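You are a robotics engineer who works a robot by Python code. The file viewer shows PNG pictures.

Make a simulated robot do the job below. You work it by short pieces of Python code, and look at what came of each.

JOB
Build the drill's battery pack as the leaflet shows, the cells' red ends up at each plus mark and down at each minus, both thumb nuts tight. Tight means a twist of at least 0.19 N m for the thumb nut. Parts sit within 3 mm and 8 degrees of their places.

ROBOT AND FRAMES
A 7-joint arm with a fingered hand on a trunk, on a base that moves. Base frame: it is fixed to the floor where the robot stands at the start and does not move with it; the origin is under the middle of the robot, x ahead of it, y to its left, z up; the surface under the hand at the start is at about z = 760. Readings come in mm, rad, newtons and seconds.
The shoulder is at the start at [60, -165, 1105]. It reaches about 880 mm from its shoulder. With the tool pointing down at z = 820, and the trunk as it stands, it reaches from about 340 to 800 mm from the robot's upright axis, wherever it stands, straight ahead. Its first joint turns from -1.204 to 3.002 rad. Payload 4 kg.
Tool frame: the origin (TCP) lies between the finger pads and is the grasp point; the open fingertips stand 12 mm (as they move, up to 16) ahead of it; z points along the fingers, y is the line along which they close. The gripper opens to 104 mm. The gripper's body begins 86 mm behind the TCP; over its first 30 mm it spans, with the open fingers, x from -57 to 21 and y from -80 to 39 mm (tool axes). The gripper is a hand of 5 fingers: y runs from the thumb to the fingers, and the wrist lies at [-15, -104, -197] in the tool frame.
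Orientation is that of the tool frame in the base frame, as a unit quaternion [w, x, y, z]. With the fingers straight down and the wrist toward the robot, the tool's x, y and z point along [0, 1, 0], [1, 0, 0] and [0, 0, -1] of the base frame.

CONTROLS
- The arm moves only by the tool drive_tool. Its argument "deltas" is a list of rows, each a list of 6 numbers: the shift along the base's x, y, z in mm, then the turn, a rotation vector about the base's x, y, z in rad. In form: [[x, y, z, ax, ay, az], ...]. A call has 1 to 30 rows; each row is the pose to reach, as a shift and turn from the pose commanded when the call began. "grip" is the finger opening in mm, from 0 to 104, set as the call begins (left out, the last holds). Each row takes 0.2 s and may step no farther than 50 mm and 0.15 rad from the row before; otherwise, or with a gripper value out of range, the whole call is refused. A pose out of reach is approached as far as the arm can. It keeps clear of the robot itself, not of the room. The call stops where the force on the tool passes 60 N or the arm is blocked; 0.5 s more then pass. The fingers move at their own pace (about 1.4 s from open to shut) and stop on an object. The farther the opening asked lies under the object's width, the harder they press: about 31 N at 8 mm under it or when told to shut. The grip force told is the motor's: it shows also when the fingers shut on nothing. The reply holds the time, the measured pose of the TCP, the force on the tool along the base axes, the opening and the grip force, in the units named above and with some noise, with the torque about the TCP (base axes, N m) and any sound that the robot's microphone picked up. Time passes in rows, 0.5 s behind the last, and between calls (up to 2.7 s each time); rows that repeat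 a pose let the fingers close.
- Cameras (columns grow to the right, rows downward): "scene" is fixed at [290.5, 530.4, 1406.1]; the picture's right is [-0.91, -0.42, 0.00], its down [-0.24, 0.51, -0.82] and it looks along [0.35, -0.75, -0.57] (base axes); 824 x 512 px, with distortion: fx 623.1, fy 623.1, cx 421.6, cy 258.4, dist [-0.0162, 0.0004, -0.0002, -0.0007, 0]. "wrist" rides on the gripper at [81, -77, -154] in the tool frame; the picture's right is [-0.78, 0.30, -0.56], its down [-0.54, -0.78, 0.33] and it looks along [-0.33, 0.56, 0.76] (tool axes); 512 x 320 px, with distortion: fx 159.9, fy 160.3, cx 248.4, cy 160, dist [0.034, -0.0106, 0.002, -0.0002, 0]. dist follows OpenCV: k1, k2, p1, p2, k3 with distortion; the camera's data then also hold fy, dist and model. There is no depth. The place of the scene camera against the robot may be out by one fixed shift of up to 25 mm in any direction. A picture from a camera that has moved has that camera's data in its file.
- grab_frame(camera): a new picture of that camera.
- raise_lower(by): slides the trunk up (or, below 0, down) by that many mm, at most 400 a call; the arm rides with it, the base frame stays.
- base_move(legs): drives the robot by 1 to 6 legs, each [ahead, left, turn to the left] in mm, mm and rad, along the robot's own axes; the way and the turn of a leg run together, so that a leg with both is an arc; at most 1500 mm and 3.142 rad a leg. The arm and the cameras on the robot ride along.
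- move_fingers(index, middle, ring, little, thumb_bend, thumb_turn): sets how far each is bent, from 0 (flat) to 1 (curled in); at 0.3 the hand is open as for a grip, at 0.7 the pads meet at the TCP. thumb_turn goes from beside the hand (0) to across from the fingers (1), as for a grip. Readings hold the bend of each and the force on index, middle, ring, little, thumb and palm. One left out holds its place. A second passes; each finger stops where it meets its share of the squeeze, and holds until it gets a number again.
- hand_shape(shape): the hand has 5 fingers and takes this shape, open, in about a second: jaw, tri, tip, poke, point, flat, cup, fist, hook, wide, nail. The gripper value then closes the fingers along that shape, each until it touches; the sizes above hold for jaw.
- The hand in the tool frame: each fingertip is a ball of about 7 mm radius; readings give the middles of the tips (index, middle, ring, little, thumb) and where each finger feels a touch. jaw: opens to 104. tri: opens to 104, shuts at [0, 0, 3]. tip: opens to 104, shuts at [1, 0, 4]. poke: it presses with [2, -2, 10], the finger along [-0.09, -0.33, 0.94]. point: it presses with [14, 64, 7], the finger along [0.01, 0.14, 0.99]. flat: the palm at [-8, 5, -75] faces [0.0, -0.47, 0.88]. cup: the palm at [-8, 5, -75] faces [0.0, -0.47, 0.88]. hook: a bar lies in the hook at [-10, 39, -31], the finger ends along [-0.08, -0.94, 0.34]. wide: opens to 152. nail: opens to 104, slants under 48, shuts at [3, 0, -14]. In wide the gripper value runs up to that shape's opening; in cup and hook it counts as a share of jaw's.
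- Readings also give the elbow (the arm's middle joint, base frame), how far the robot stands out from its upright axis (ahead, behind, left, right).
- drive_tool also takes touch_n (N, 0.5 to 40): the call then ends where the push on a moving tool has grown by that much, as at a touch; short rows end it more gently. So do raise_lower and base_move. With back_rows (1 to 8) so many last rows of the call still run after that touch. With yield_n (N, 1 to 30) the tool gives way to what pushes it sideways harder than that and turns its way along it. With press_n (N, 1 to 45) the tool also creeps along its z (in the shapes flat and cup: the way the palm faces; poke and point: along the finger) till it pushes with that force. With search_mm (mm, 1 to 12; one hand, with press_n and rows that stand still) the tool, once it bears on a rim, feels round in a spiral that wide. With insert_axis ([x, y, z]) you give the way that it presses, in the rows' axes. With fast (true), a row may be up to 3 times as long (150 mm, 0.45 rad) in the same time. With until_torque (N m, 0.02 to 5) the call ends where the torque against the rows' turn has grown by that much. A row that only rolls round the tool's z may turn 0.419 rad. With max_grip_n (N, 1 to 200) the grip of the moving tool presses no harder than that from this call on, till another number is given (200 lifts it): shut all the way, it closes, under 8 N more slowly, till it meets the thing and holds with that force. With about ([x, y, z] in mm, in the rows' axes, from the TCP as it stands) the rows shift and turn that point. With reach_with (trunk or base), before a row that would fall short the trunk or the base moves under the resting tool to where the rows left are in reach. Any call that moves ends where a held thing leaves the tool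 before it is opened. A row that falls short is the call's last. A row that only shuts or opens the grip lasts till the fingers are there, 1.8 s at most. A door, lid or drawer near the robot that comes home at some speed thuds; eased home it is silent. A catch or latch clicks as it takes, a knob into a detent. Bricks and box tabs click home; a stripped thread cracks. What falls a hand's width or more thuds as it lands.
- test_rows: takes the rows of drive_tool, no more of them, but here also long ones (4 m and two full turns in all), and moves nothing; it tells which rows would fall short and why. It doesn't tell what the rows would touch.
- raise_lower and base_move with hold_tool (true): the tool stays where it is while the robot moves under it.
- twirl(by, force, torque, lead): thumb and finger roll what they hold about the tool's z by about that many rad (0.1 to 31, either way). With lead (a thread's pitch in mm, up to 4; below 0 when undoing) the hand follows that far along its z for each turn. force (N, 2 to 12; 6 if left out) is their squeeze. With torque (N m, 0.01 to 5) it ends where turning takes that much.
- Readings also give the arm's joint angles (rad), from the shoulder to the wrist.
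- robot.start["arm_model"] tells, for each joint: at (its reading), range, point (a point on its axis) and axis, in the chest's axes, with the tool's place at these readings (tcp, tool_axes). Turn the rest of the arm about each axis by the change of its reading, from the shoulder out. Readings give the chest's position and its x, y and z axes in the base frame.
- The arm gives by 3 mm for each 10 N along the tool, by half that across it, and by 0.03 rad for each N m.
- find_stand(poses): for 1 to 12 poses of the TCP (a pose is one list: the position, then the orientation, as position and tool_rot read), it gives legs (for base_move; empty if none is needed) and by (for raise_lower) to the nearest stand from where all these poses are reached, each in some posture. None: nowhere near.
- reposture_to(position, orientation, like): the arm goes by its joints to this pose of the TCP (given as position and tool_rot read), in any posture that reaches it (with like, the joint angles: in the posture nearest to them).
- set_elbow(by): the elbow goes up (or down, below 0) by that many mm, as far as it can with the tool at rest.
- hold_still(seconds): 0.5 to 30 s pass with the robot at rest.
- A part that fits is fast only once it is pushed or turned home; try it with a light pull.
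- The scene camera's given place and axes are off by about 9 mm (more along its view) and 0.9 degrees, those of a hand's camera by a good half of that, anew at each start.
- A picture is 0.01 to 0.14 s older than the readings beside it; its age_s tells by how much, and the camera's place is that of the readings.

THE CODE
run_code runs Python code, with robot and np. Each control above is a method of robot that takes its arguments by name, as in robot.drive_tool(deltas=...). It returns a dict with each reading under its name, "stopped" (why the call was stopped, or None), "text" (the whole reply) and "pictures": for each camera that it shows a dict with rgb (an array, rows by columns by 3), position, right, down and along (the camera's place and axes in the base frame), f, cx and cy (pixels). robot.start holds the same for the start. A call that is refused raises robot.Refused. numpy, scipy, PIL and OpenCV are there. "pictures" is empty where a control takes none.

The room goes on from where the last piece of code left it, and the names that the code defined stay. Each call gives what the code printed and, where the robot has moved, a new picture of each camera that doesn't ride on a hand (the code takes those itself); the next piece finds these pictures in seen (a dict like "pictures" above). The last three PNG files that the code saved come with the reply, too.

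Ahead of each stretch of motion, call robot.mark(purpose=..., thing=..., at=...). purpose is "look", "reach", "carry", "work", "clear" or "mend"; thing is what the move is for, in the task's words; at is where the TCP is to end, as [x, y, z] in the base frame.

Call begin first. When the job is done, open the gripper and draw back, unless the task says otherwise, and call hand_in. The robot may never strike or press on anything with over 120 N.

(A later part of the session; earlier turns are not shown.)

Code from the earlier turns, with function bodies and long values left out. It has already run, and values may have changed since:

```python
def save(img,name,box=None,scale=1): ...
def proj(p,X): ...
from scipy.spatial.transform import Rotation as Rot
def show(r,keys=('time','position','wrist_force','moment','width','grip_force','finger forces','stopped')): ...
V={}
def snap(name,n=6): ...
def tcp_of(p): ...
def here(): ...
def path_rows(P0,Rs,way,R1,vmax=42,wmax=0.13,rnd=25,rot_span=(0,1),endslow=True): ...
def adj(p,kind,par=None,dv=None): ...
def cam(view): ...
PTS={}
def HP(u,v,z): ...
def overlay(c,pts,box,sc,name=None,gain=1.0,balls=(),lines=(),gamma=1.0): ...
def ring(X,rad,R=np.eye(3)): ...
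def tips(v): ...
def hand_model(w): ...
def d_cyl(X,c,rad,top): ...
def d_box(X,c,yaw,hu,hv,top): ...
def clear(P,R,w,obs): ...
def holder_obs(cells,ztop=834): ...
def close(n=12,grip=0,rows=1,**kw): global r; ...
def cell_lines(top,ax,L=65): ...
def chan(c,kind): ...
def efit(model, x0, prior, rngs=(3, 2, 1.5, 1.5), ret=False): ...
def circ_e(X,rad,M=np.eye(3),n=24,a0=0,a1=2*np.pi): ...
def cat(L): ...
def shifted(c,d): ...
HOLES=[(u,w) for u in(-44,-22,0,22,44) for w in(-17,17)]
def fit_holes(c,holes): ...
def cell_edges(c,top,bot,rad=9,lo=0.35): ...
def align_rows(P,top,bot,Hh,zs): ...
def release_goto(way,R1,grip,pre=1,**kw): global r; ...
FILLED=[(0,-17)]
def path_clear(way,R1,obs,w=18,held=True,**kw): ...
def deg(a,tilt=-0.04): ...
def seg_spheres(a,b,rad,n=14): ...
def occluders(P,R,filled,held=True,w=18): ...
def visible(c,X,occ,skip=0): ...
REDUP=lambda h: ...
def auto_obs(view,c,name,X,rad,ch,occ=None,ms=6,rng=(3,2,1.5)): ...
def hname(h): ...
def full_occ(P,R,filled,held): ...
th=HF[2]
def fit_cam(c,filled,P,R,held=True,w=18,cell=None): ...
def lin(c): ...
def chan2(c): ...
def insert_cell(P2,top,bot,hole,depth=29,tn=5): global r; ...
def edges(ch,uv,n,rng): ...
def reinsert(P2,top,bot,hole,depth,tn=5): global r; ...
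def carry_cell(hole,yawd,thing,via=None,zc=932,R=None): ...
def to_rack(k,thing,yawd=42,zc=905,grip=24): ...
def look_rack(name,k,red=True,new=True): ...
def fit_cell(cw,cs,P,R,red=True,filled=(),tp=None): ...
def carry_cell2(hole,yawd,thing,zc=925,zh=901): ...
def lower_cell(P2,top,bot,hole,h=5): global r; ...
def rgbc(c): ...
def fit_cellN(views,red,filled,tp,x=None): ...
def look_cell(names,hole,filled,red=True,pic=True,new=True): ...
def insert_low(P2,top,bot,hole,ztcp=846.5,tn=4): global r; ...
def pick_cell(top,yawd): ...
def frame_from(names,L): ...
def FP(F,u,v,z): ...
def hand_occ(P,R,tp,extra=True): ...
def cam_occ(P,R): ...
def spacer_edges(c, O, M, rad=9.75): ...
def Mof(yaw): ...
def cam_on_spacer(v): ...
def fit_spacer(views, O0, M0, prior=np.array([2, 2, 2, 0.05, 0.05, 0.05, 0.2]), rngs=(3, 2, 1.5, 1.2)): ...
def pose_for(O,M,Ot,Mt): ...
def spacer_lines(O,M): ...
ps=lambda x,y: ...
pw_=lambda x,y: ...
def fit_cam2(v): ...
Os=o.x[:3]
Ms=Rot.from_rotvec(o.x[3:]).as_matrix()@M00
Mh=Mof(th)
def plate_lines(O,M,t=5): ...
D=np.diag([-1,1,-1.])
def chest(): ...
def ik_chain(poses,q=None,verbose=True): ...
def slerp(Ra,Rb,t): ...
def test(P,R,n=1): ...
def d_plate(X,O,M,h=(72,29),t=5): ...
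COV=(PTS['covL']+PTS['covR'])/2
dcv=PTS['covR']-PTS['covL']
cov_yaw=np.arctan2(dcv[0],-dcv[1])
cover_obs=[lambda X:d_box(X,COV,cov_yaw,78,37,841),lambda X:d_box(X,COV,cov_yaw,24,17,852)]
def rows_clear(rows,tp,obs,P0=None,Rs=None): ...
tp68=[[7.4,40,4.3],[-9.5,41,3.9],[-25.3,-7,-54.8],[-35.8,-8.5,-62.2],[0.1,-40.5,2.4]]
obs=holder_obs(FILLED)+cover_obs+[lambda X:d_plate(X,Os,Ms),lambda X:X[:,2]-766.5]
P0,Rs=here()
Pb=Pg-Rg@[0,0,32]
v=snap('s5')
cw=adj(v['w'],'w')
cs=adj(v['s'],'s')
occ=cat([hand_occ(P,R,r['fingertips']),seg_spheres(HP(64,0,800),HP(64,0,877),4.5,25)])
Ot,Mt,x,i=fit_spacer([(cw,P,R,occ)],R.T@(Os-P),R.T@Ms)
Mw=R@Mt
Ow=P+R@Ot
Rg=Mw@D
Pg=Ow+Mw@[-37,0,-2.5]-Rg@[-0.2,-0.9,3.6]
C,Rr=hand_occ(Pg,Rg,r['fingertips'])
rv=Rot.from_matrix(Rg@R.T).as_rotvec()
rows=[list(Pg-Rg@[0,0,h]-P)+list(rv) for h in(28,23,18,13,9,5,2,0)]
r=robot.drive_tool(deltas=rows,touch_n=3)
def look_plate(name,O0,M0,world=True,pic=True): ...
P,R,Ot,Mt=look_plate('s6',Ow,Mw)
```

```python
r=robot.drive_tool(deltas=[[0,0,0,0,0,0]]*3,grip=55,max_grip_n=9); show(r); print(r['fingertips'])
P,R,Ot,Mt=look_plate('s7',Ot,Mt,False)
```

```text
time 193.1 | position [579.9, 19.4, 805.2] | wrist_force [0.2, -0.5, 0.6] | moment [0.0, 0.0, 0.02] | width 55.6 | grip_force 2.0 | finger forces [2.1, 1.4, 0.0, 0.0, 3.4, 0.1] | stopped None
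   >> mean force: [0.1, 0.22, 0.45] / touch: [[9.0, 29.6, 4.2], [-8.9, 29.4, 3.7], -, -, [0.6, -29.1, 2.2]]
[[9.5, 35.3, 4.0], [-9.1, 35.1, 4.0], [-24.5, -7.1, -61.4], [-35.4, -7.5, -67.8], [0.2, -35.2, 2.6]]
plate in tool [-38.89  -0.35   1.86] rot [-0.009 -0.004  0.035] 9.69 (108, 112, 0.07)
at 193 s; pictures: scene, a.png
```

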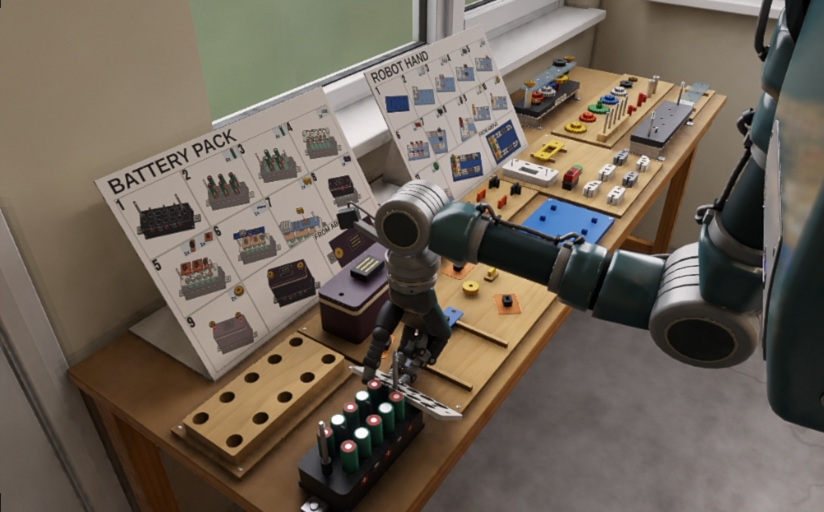

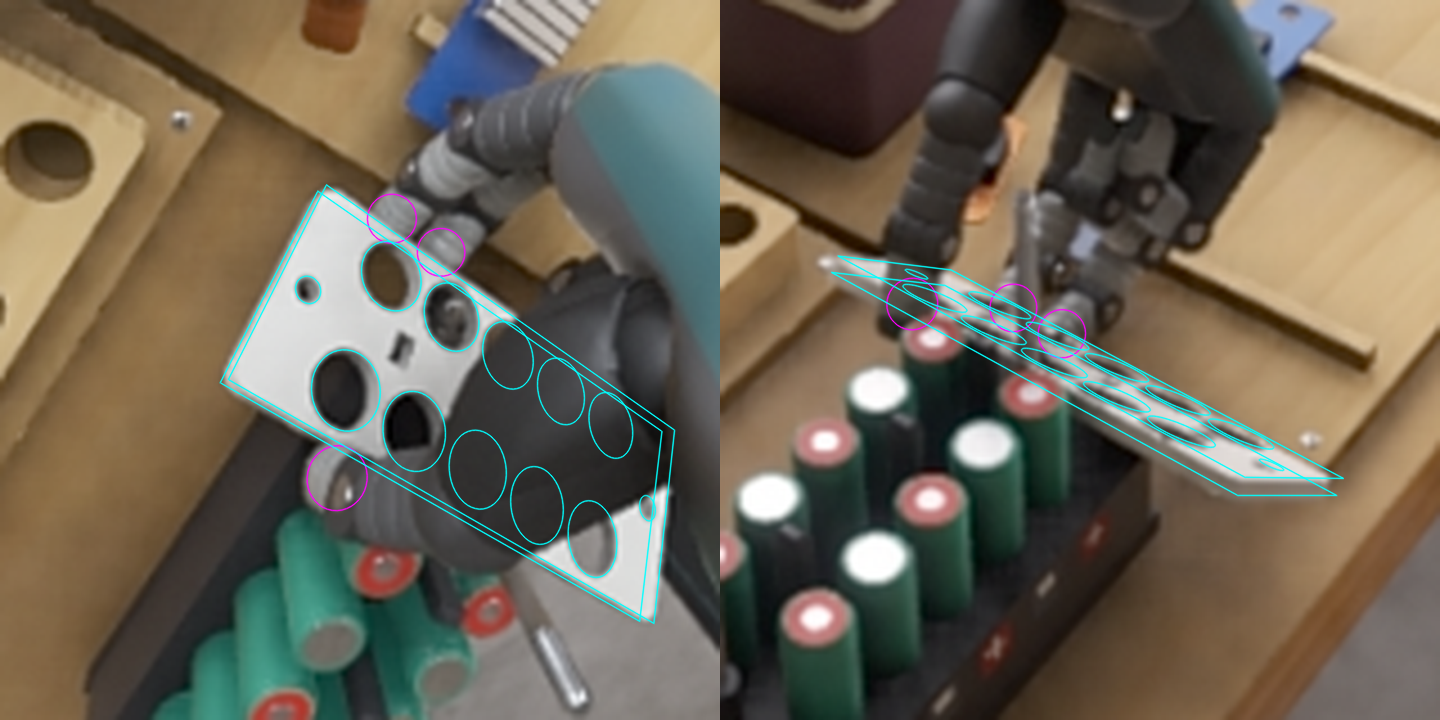

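```python
r=robot.drive_tool(deltas=[[0,0,0,0,0,0]]*4,grip=51,max_grip_n=8); show(r); print(r['fingertips'])
P,R,Ot,Mt=look_plate('s8',Ot,Mt,False)
Ow=P+R@Ot; Mw=R@Mt; print('hole',np.round(Mh.T@(Ow+Mw@[0,-17,-2.5]-HP(0,0,0)),1)); print(np.round(Mh.T@Mw,3))
```

```text
time 194.0 | position [579.9, 19.6, 805.1] | wrist_force [-0.2, -0.7, 0.4] | moment [0.03, -0.03, -0.01] | width 54.4 | grip_force 7.4 | finger forces [4.2, 3.3, 0.1, 0.0, 7.7, 0.0] | stopped None
   >> mean force: [0.1, -0.29, -0.06] / touch: [[8.4, 30.8, 3.4], [-8.7, 29.9, 3.5], -, -, [0.1, -29.1, 3.0]]
[[8.1, 35.2, 3.9], [-9.1, 35.1, 4.0], [-24.6, -4.2, -64.8], [-37.2, -5.8, -70.3], [0.2, -35.2, 2.6]]
plate in tool [-39.    -0.34   1.53] rot [-0.018 -0.001  0.032] 9.7 (111, 114, 0.07)
hole [ 67.8  -5.3 813.9]
[[-0.069  0.755  0.652]
 [-0.996 -0.091 -0.   ]
 [ 0.059 -0.649  0.758]]
at 194 s; pictures: scene, a.png
```

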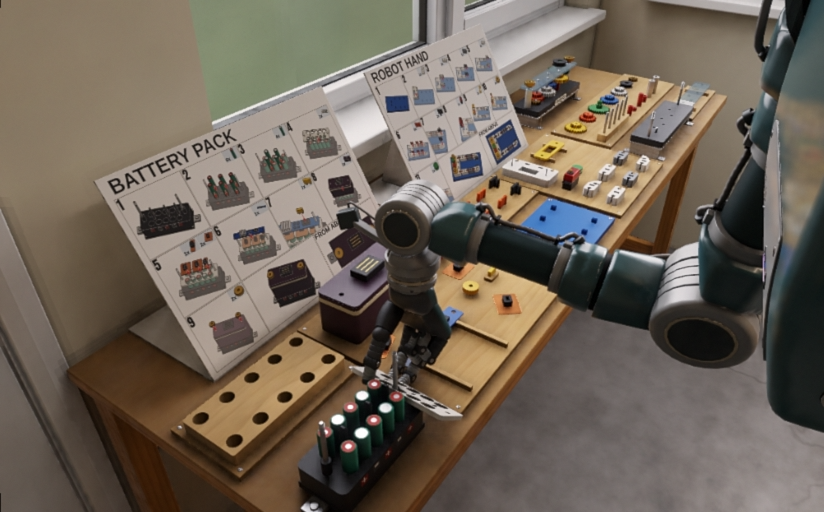

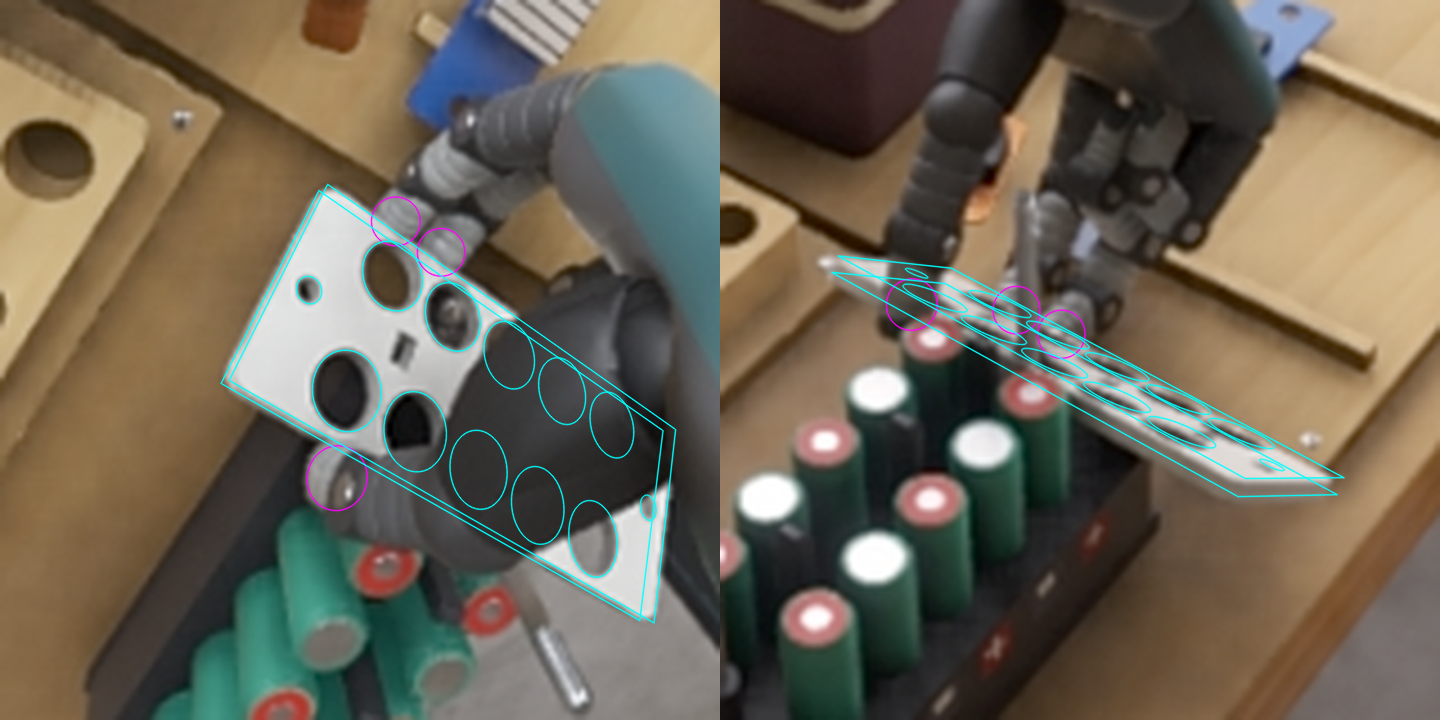

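```python
hole_t=Ot+Mt@[0,-17,-2.5]; corr=Mh@[0,2.0,0]
Rl=Mof(th-np.pi/2)@Mt.T
rows=[]
for (u_,v_,z_,f_) in [(67.3,-2.5,816.5,0),(66.7,-1.5,820,0.02),(66.3,-0.5,825,0.05),(66,0,830,0.1),(66,0,835,0.2),(65.8,0,840,0.33),(65.5,0,844,0.47),(65.2,0,847,0.61),(65,0,850,0.75),(64.7,0,852,0.87),(64.5,0,853.5,0.96),(64.5,0,854,1.0)]:
    Rk=slerp(R,Rl,f_); Pk=HP(u_,v_,z_)-corr-Rk@hole_t
    rows.append(list(Pk-P)+list(Rot.from_matrix(Rk@R.T).as_rotvec()))
rows=np.array(rows); print(np.round(np.linalg.norm(np.diff(rows[:,3:],axis=0),axis=1),2)); print(rows_clear(rows,r['fingertips'],holder_obs(FILLED)+cover_obs))
r=robot.drive_tool(deltas=rows.tolist(),touch_n=4); show(r); print(r['fingertips'],r['joint angles'])
P,R,Ot,Mt=look_plate('s9',Ot,Mt,False)
```

```text
[0.01 0.02 0.04 0.07 0.09 0.1  0.1  0.1  0.09 0.06 0.03]
[5.0, 5.3, 5.7, 6.5, 8.1, 10.1, 12.2, 13.8, 14.9, 15.8, 16.1, 16.3]
time 197.2 | position [585.7, 24.7, 859.7] | wrist_force [0.3, -0.1, 1.2] | moment [-0.02, -0.01, -0.02] | width 54.1 | grip_force 7.7 | finger forces [4.0, 3.5, 0.0, 0.1, 7.7, 0.0] | stopped None
   >> touch: [[9.4, 30.1, 4.1], [-8.2, 30.0, 4.3], -, -, [-1.0, -29.5, 2.5]]
[[8.1, 35.2, 3.9], [-8.0, 35.2, 3.9], [-24.6, -4.2, -64.8], [-37.2, -5.8, -70.3], [-1.9, -35.5, 2.3]] [0.155, 0.051, -0.284, 1.674, -0.545, -2.012, 1.784]
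plate in tool [-39.11   0.56   3.74] rot [-0.007  0.05   0.017] 9.66 (109, 112, 0.14)
at 197 s; pictures: scene, a.png
```

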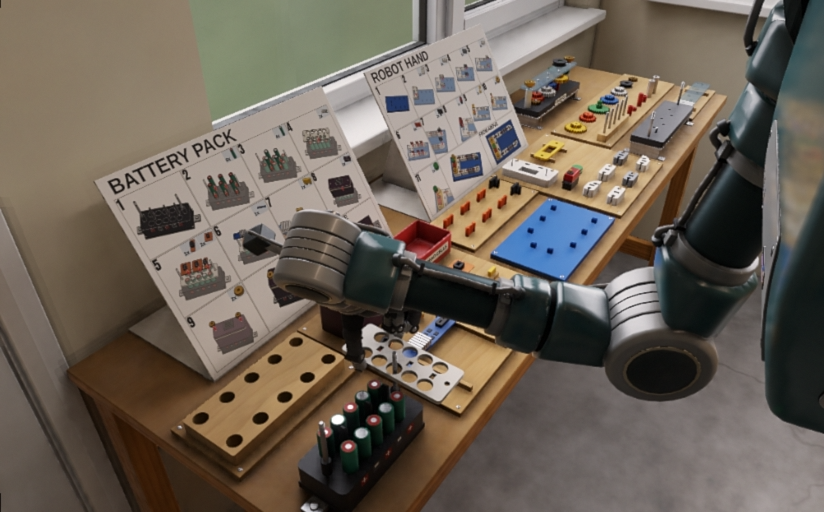

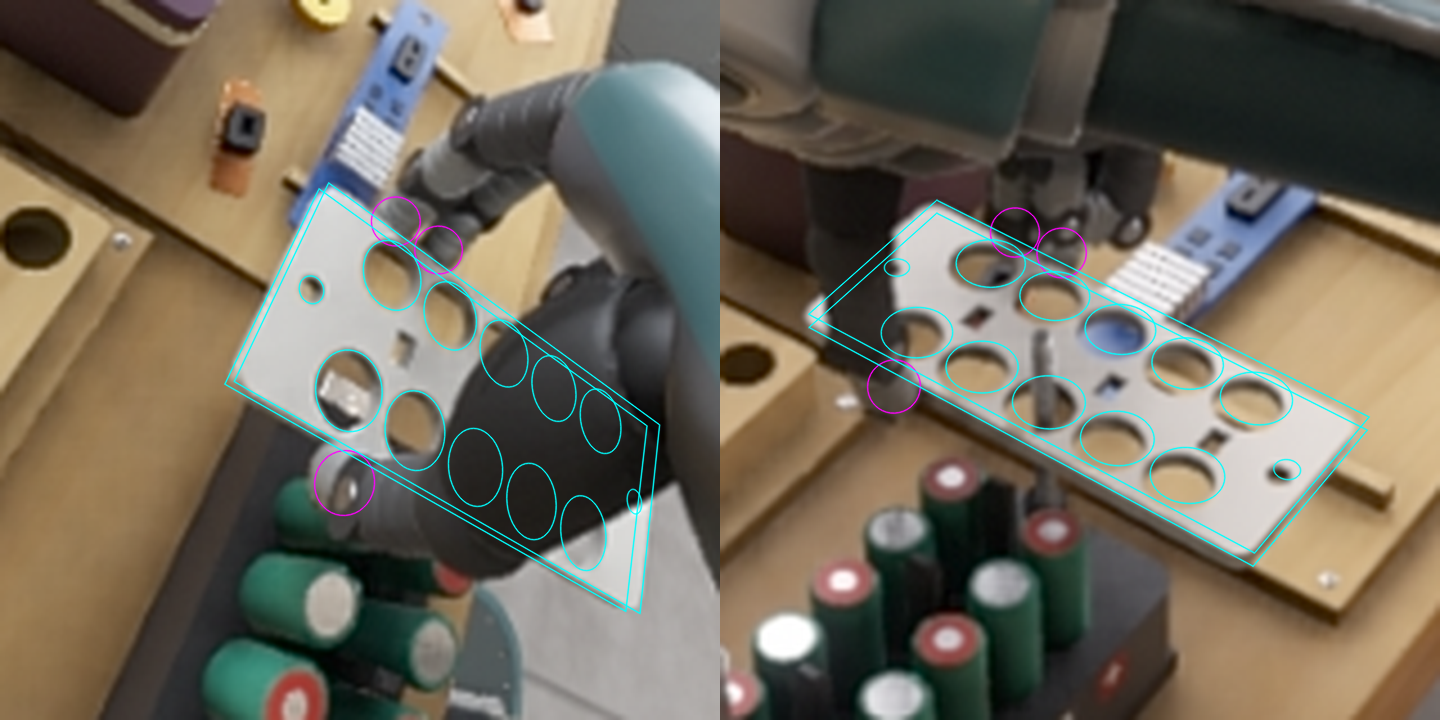

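```python
r=robot.hold_still(seconds=2); show(r); print(r['fingertips'])
P,R,Ot,Mt=look_plate('s10',Ot,Mt,False,pic=False)
def plan_turn():
    P,R=here(); Ow=P+R@Ot; Mw=R@Mt; rows=[]
    Mend=Mof(th); Oend=HP(0,0,898)
    for dz,f_ in [(8,0),(18,0),(28,0),(37,0.02),(44,0.07),(48,0.14),(50,0.22),(51,0.3),(51,0.38),(51,0.46),(51,0.54),(51,0.62),(51,0.70),(50,0.78),(49,0.86),(47,0.93),(45,0.98),(44,1)]:
        Mk=slerp(Mw,Mend,f_); Ok=Ow+(Oend-Ow)*f_; Ok[2]=Ow[2]+dz+(Oend[2]-Ow[2]-44)*f_
        Pk,Rk=pose_for(Ok,Mk,Ot,Mt); rows.append(list(Pk-P)+list(Rot.from_matrix(Rk@R.T).as_rotvec()))
    return np.array(rows),Ow
rows,Ow=plan_turn(); print(Ow); print(np.round(np.linalg.norm(np.diff(rows[:,3:],axis=0),axis=1),2))
print(robot.test_rows(deltas=rows.tolist())['text']); print(r['elbow'],r['trunk travel left (down, up)'])
```

```text
time 199.2 | position [585.7, 24.7, 859.7] | wrist_force [0.7, 0.3, -0.6] | moment [-0.04, 0.02, 0.03] | width 54.5 | grip_force 7.9 | finger forces [4.1, 3.2, 0.0, 0.0, 7.1, 0.1] | stopped None
   >> mean force: [-0.19, 0.27, -0.27] / touch: [[7.4, 30.1, 4.3], [-7.7, 30.2, 3.7], -, -, [0.0, -28.8, 2.8]]
[[8.1, 35.2, 3.9], [-8.6, 35.8, 4.3], [-24.6, -4.2, -64.8], [-37.2, -5.8, -70.3], [-0.2, -35.5, 3.7]]
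plate in tool [-39.23   0.13   3.79] rot [-0.009  0.031  0.04 ] 9.69 (107, 110, 0.11)
[546.93028268  29.01675178 854.62102612]
[0.   0.   0.03 0.08 0.11 0.13 0.13 0.13 0.13 0.13 0.13 0.13 0.13 0.13 0.11 0.08 0.03]
every row is in reach
fingertips at the last pose, as now bent (base frame): [[601.0, 151.0, 896.0], [599.0, 134.0, 896.0], [560.0, 126.0, 966.0], [557.0, 114.0, 971.0], [531.0, 152.0, 898.0]]
[282.0, 38.5, 1000.8] [-830.0, 80.0]
at 199 s; pictures: scene
```

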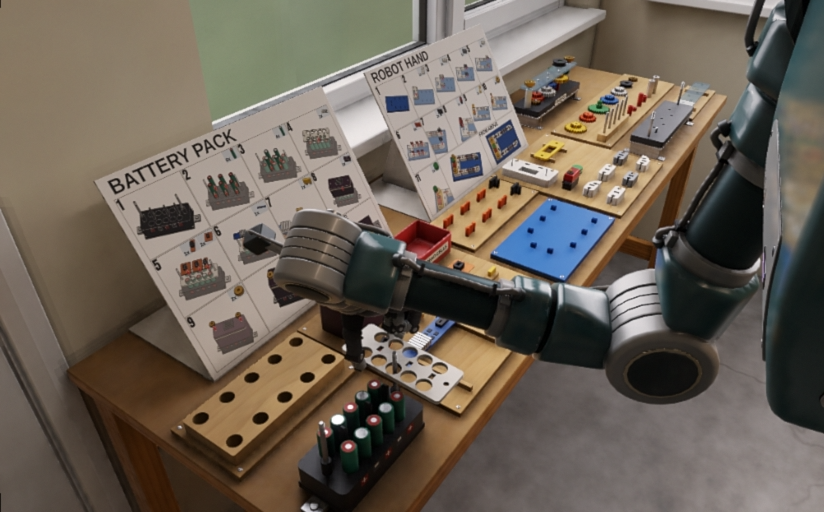

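```python
robot.mark(purpose='carry',thing='white spacer plate',at=HP(-39,0,826).tolist())
r=robot.drive_tool(deltas=rows.tolist()); show(r); print(r['fingertips'],r['joint angles'])
P,R,Ot,Mt=look_plate('s11',Ot,Mt,False)
print('plate in holder',np.round(Mh.T@(P+R@Ot-HP(0,0,0)),1),np.round(Rot.from_matrix(Mh.T@R@Mt).as_rotvec(),3))
```

```text
time 203.0 | position [565.9, 147.8, 900.7] | wrist_force [-0.4, 0.1, 0.2] | moment [0.02, -0.03, -0.01] | width 54.5 | grip_force 7.9 | finger forces [4.1, 3.2, 0.0, 0.1, 7.2, 0.0] | stopped None
   >> touch: [[8.7, 29.3, 4.2], [-8.7, 29.8, 3.6], -, -, [-0.8, -28.8, 2.8]]
[[9.4, 34.9, 4.1], [-8.6, 35.8, 4.3], [-24.6, -4.2, -64.8], [-37.2, -5.8, -70.3], [-1.0, -35.0, 3.1]] [0.019, 0.323, -0.611, 2.105, -0.194, -1.497, 0.78]
plate in tool [-39.59   0.44   3.5 ] rot [-0.002  0.028  0.024] 9.73 (107, 112, 0.07)
plate in holder [ -0.4   1.7 898.4] [-0.009 -0.002  0.016]
at 203 s; pictures: scene, a.png
```

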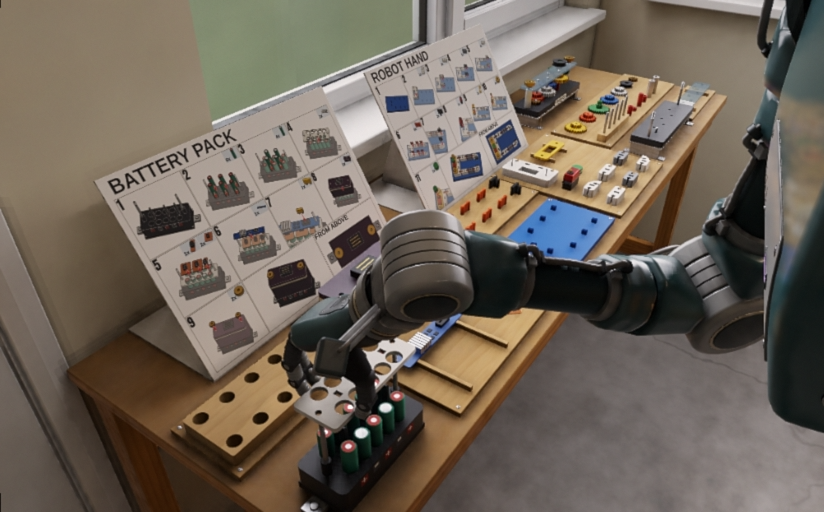

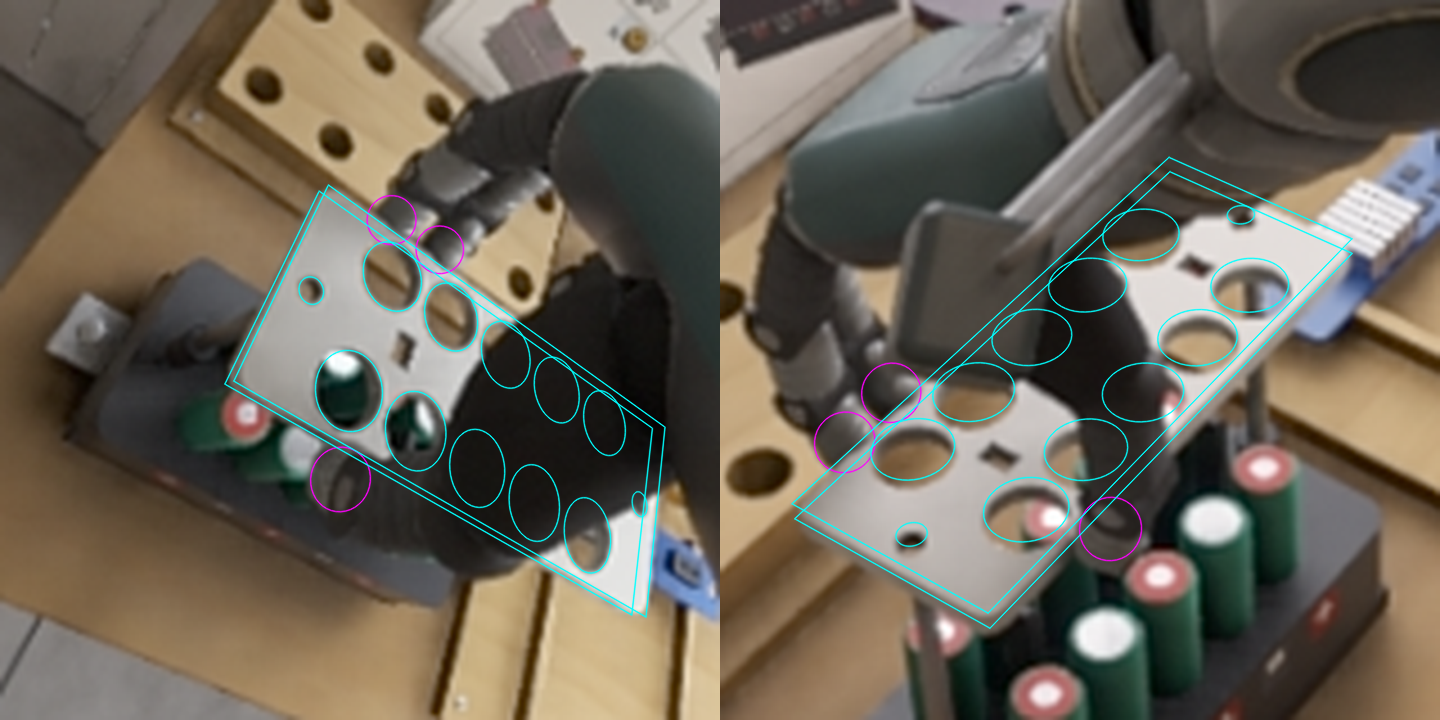

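```python
RK=[k for k in PTS if k[:2] in('cn','cf')]
RF,_,e=frame_from(RK,[[(int(k[2])-3)*42,-30 if k[1]=='n' else 30] for k in RK]); print(RF,e)
RH=[(u,w) for u in(-84,-42,0,42,84) for w in(-30,30)]
cs=adj(V['s0']['s'],'s'); ch=chan(cs,'dark')
x,i=efit(lambda x:[(cs,ch,*cat([circ_e(FP(RF,u,w,x[0])+[x[2],x[3],0],x[1],n=24) for u,w in RH]),8)],[788,9.3,0,0],np.array([4,.5,.3,.3])); print('rack holes',x,i)
RZ=x[0]; RF[:2]+=x[2:]
def landmarks(c,occ,cells=True,cell_occ=None):
    M=[]
    E=cat([circ_e(FP(RF,u,w,RZ),9.25,n=20) for u,w in RH]); m_=visible(c,E[0],occ)
    if m_.any(): M.append((chan(c,'dark'),*[e[m_] for e in E],8))
    if cells:
        E=cat([circ_e(HP(*h,833.7),7.1,n=20) for h in HOLES if REDUP(h)]); m_=visible(c,E[0],occ)
        if m_.any(): M.append((chan(c,'red'),*[e[m_] for e in E],8))
    return M
def plate_occ(O,M,hu=72,hv=29):
    g=np.array([[a,b,-2] for a in np.linspace(-hu+3,hu-3,int(hu/3)) for b in np.linspace(-hv+3,hv-3,max(int(hv/3),2))]); return O+g@M.T,np.full(len(g),5.5)
def stud_edges(c,u,z0=850,z1=877):
    X,Tn,Xo=cell_edges(c,HP(u,0,z1),HP(u,0,z0),3,0.0); return X[:28],Tn[:28],Xo[:28]
def joint_plate(v,Ot,Mt,edge_fn=spacer_edges,chn=lambda c:-chan(c,'white'),rad=9.7,occ_fn=plate_occ,ms=12,cells=True):
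    P,R=tcp_of(v['w']); cw=adj(v['w'],'w'); cs=adj(v['s'],'s'); tp=v['r']['fingertips']
    studs=[seg_spheres(HP(u,0,800),HP(u,0,877),4.5,25) for u in(-64,64)]
    occ=cat([hand_occ(P,R,tp)]+studs); occs=cat([occ,cam_occ(P,R)]); O,M=P+R@Ot,R@Mt
    LM=landmarks(cw,cat([occ,occ_fn(O,M)]),cells)
    mw=visible(cw,edge_fn(cw,O,M,rad)[0],occ); msn=visible(cs,edge_fn(cs,O,M,rad)[0],occs); chw,chs=chn(cw),chn(cs)
    def pose(x):
        Q=Rot.from_rotvec(x[3:6]).as_matrix(); Pc=cw['position']+x[:3]+Q@(P-cw['position']); Rr=Q@R
        return Pc,Rr,Ot+x[6:9],Rot.from_rotvec(x[9:12]).as_matrix()@Mt
    def m(x):
        c=shifted(cw,x[:6]); Pc,Rr,o_,m_=pose(x); O,M=Pc+Rr@o_,Rr@m_
        out=[(c,*l) for l in LM]+[(c,chw,*[e[mw] for e in edge_fn(c,O,M,x[12])],ms)]
        if msn.any(): out.append((cs,chs,*[e[msn] for e in edge_fn(cs,O,M,x[13])],ms))
        return out
    x,i=efit(m,np.r_[np.zeros(12),rad,rad],np.array([1.5,1.5,1.5,.003,.003,.003,1,1,1,.03,.03,.03,.2,.2]),(2.5,1.5,1.2))
    Pc,Rr,o_,m_=pose(x); O,M=Pc+Rr@o_,Rr@m_
    print('hand corr',np.round(x[:3],2),np.round(x[3:6],4),'r',np.round(x[12:],2),i,'n lm',[len(l[1]) for l in LM],mw.sum(),msn.sum())
    print('in tool',np.round(o_,2),np.round(Rot.from_matrix(m_@D).as_rotvec(),3),'| in holder',np.round(Mh.T@(O-HP(0,0,0)),2),np.round(Rot.from_matrix(Mh.T@M).as_rotvec(),4))
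    return Pc,Rr,o_,m_,shifted(cw,x[:6]),cs
def show_plate(Pc,Rr,Ot,Mt,cw,cs,lines_fn=plate_lines):
    Ls=lines_fn(Pc+Rr@Ot,Rr@Mt)+[ring(HP(u,0,879.5),3) for u in(-64,64)]; q=proj(cs,Pc+Rr@Ot)[0].astype(int)
    for u in(-64,64): print('stud hole',u,np.round(Mh.T@(Pc+Rr@(Ot+Mt@[u,0,-5])-HP(u,0,0)),2))
    save(np.hstack([overlay(cw,[],(160,115,320,275),4.5,lines=Ls,gamma=0.7),overlay(cs,[],(q[0]-72,q[1]-72,q[0]+72,q[1]+72),5,lines=Ls,gamma=0.7)]),'a.png')
J=joint_plate(V['s11'],Ot,Mt); show_plate(*J)
# stud positions in the scene
cs=adj(V['s0']['s'],'s'); overlay(cs,[],(310,410,335,435),25,'b.png',lines=[ring(HP(-64,0,879.5),3),ring(HP(-64,0,870),3)]); overlay(cs,[],(382,340,407,365),25,'c.png',lines=[ring(HP(64,0,879.5),3),ring(HP(64,0,870),3)])
```

```text
[715.20545753  88.28659985  -0.16480733] 0.2706962159707018
rack holes [788.64566159   9.56958559  -0.16619623   0.2972265 ] (240, 240, 0.12)
hand corr [-2.05  1.7  -0.98] [-0.0005 -0.0035  0.0015] r [9.73 9.7 ] (309, 318, 0.07) n lm [116, 14] 112 76
in tool [-39.59   0.43   3.56] [-0.002  0.029  0.025] | in holder [ -1.82   0.16 897.64] [-0.0055 -0.0017  0.0159]
stud hole -64 [ -1.8   -0.88 892.54]
stud hole 64 [ -1.82   1.15 892.75]
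at 203 s; pictures: a.png, b.png, c.png
```

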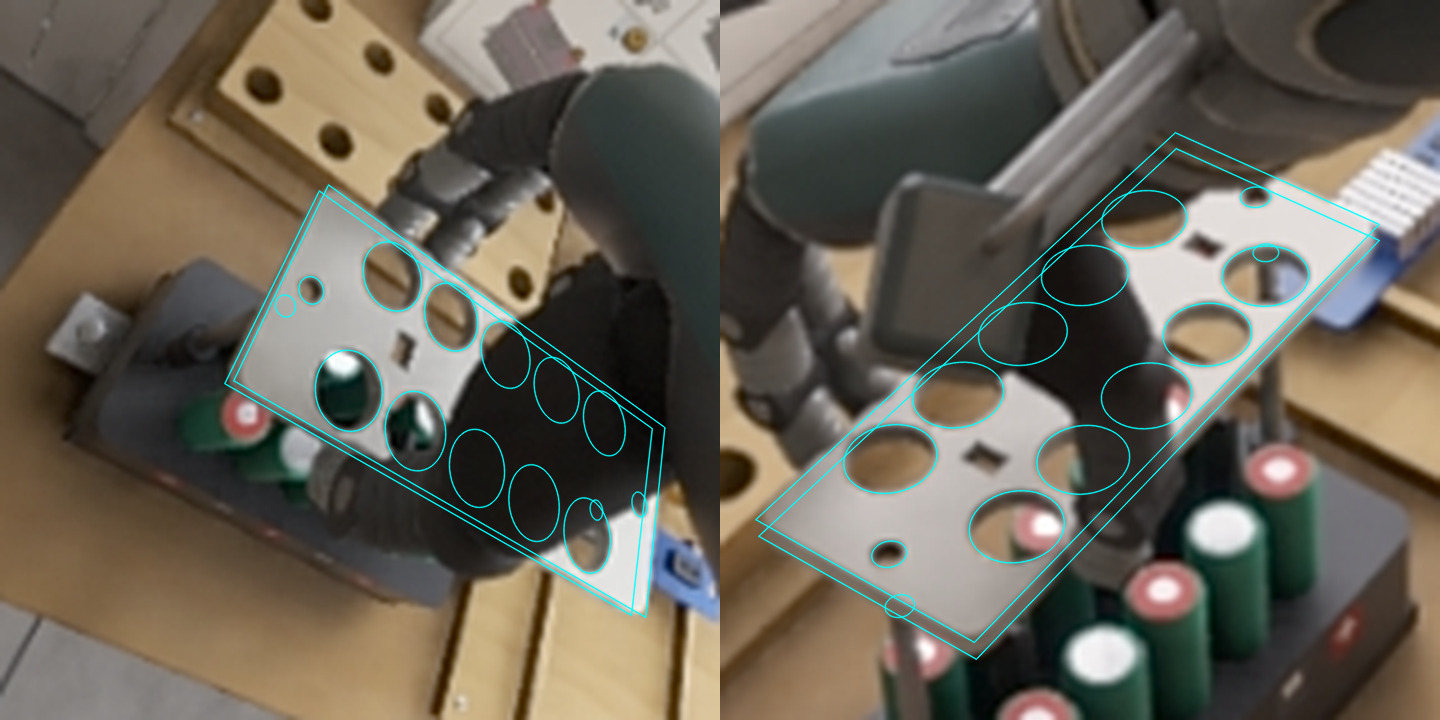

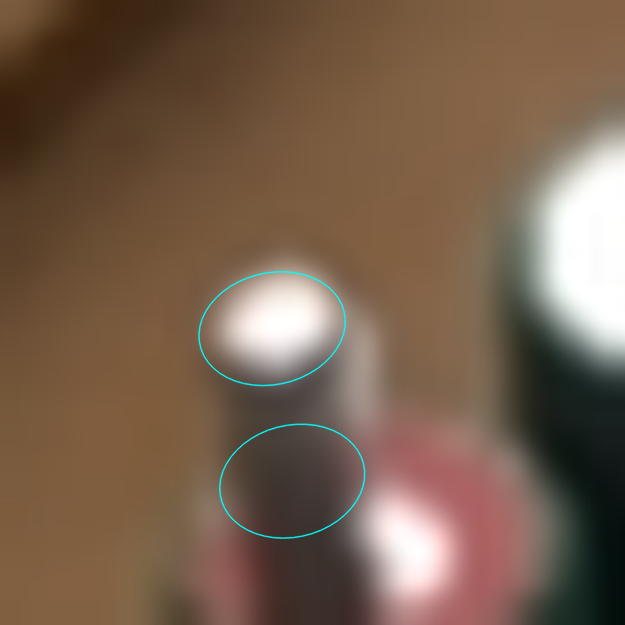

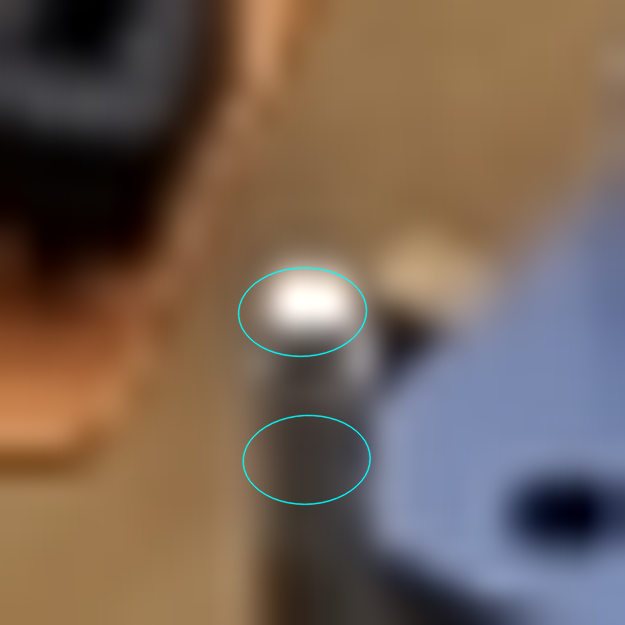

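```python
def plate_rows(Pc,Rr,Ot,Mt,zs,du=0,dv=0,Mg=None):
    Mg=Mh if Mg is None else Mg; rows=[]
    for z in zs:
        Pk,Rk=pose_for(HP(du,dv,z),Mg,Ot,Mt); rows.append(list(Pk-Pc)+list(Rot.from_matrix(Rk@Rr.T).as_rotvec()))
    return rows
Pc,Rr,Ot,Mt=J[:4]
r=robot.drive_tool(deltas=plate_rows(Pc,Rr,Ot,Mt,[894,890,887.5],0.1,-0.2)); show(r); print(r['fingertips'])
v=snap('s12',5); J=joint_plate(v,Ot,Mt); show_plate(*J)
```

```text
time 204.1 | position [567.0, 145.7, 890.4] | wrist_force [0.0, -0.3, -0.2] | moment [0.02, -0.03, 0.03] | width 54.5 | grip_force 8.3 | finger forces [4.1, 3.2, 0.0, 0.1, 7.3, 0.1] | stopped None
   >> touch: [[9.2, 29.8, 3.8], [-8.7, 29.6, 3.8], -, -, [-0.8, -29.0, 2.7]]
[[9.4, 34.9, 4.1], [-8.6, 35.8, 4.3], [-24.6, -4.2, -64.8], [-37.2, -5.8, -70.3], [-1.0, -35.0, 3.1]]
hand corr [-0.82  1.61 -0.58] [-0.0021 -0.0039 -0.0004] r [9.74 9.63] (309, 315, 0.07) n lm [122, 11] 112 70
in tool [-39.63   0.48   3.63] [-0.002  0.028  0.024] | in holder [ -0.11  -0.28 888.34] [ 0.0047 -0.002  -0.0028]
stud hole -64 [ -0.1   -0.08 883.21]
stud hole 64 [ -0.1   -0.44 883.46]
at 204 s; pictures: scene, a.png
```

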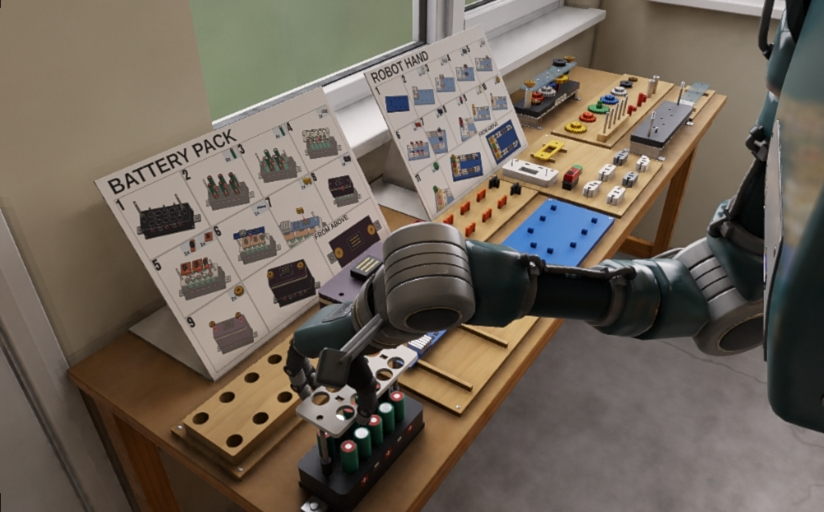

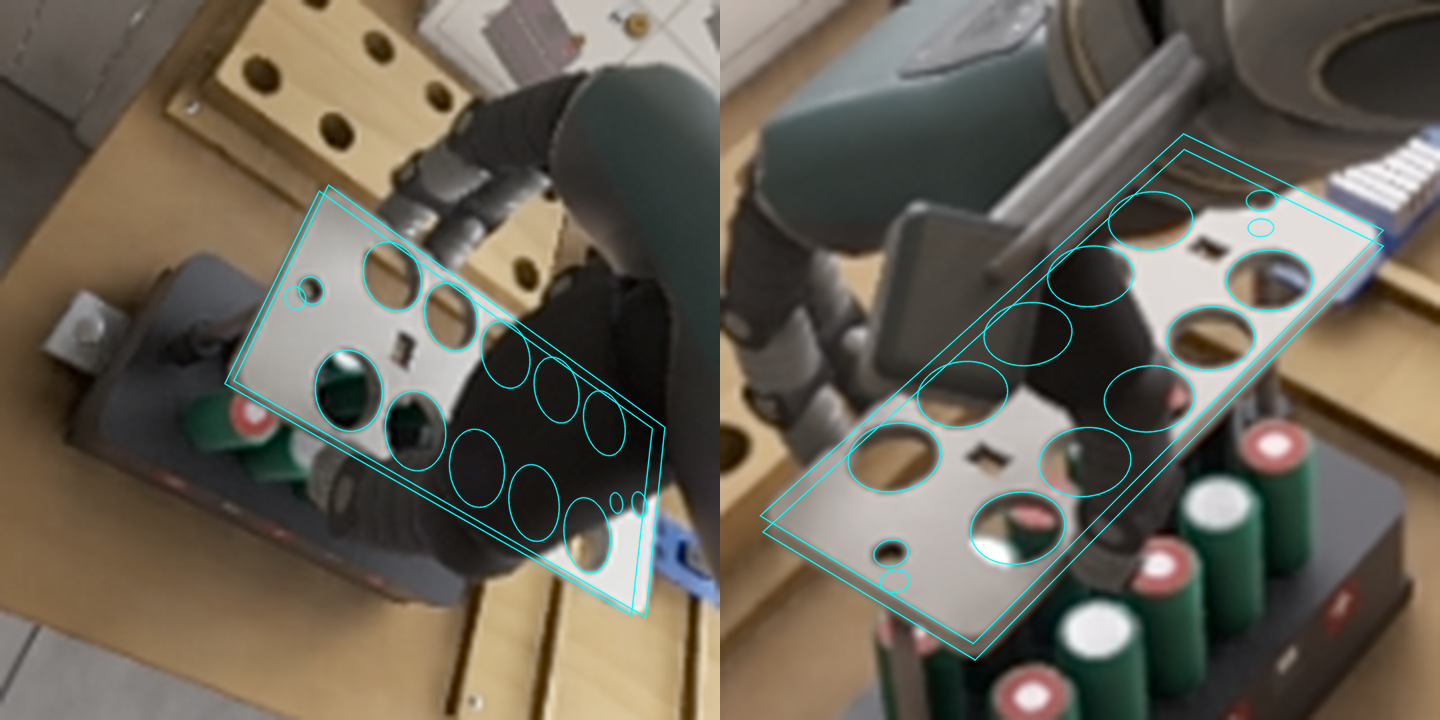

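```python
r=robot.drive_tool(deltas=[[0,0,-z,0,0,0] for z in(2,4,6,8,10,13)],touch_n=2.5); show(r); print(r['fingertips'])
Pc,Rr,Ot,Mt=J[:4]
v=snap('s13',5); J=joint_plate(v,Ot,Mt); show_plate(*J)
```

```text
time 206.4 | position [565.4, 146.8, 877.4] | wrist_force [1.1, -0.7, -0.4] | moment [-0.05, -0.03, -0.01] | width 54.1 | grip_force 7.8 | finger forces [4.8, 3.2, 0.0, 0.0, 7.0, 0.1] | stopped None
   >> touch: [[7.4, 29.6, 3.7], [-7.7, 29.9, 4.3], -, -, [-0.7, -29.7, 2.7]]
[[8.4, 35.4, 3.4], [-7.5, 34.4, 4.4], [-24.6, -4.2, -64.8], [-37.2, -5.8, -70.3], [-1.5, -33.7, 3.5]]
hand corr [-1.41  1.49 -0.87] [-0.0009 -0.0037 -0.0007] r [9.7  9.63] (285, 291, 0.07) n lm [112, 8] 110 61
in tool [-39.32   0.66   4.45] [-0.003  0.065  0.019] | in holder [ -0.14  -1.13 874.08] [0.006  0.0336 0.0012]
stud hole -64 [ -0.27  -1.19 871.23]
stud hole 64 [ -0.34  -1.02 866.93]
at 206 s; pictures: scene, a.png
```

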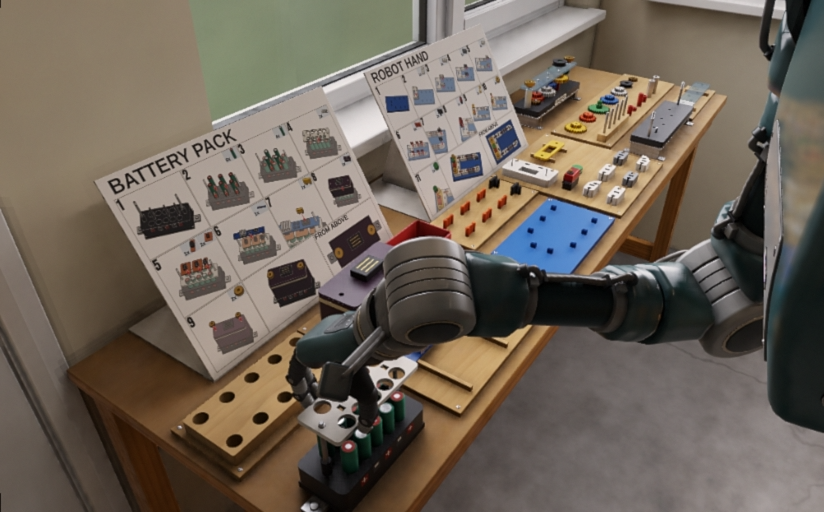

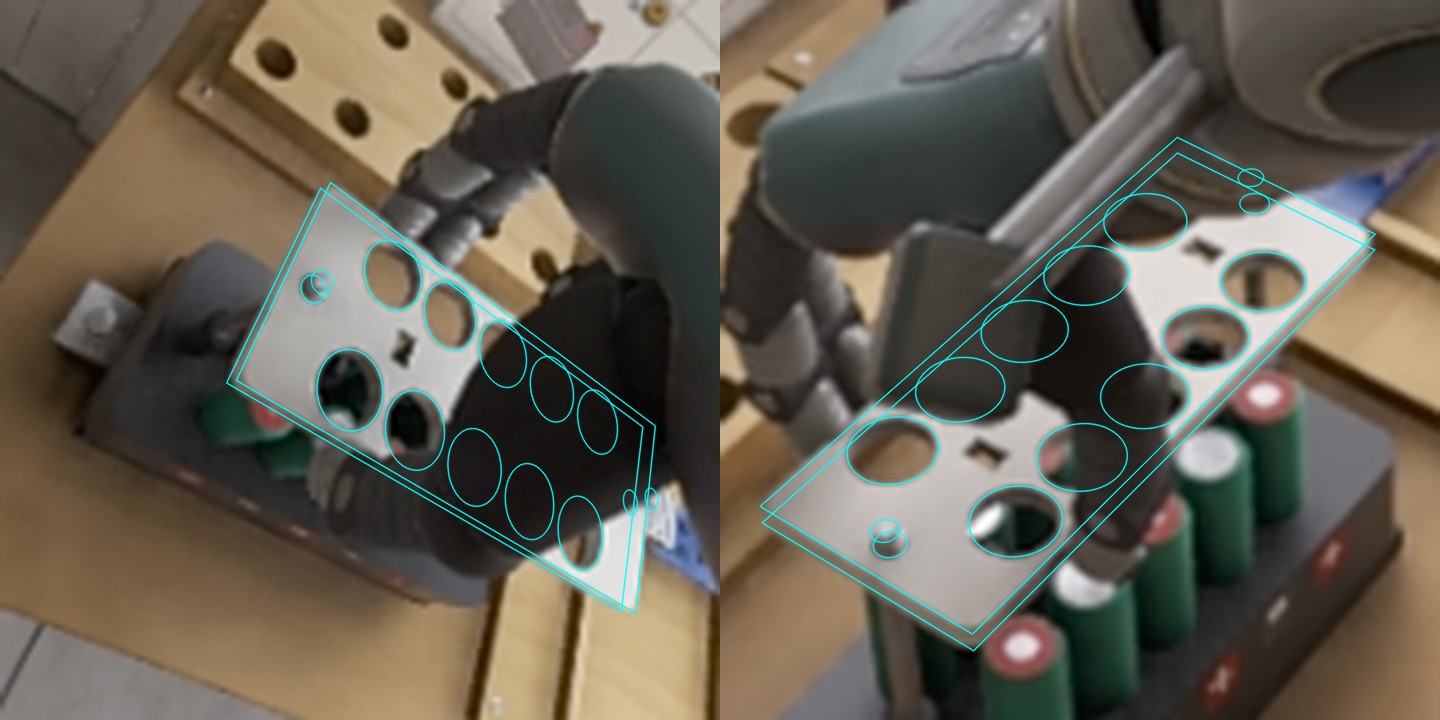

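```python
Pc,Rr,Ot,Mt=J[:4]
r=robot.drive_tool(deltas=plate_rows(Pc,Rr,Ot,Mt,[871,866,861,856,852,849.5],0,-0.25),touch_n=3); show(r); print(r['fingertips'])
v=snap('s14',5); J=joint_plate(v,Ot,Mt); show_plate(*J)
```

```text
time 208.0 | position [566.1, 145.3, 850.4] | wrist_force [1.2, 0.6, 0.1] | moment [0.0, -0.02, 0.05] | width 54.0 | grip_force 7.7 | finger forces [4.5, 3.5, 0.1, 0.1, 7.4, 0.0] | stopped None
   >> touch: [[7.8, 30.2, 4.2], [-7.5, 29.8, 3.8], -, -, [-0.1, -28.7, 3.1]]
[[8.4, 35.4, 3.4], [-7.5, 34.4, 4.4], [-24.6, -4.2, -64.8], [-37.2, -5.8, -70.3], [-0.2, -34.4, 2.6]]
hand corr [-0.6   2.18 -0.65] [ 0.0014 -0.0032 -0.0016] r [9.68 9.5 ] (261, 263, 0.07) n lm [100] 104 59
in tool [-39.13   0.37   4.03] [-0.005  0.06   0.022] | in holder [  0.15  -0.62 849.58] [-0.0078 -0.0025 -0.0014]
stud hole -64 [  0.16  -0.58 844.42]
stud hole 64 [  0.16  -0.75 844.75]
at 208 s; pictures: scene, a.png
```

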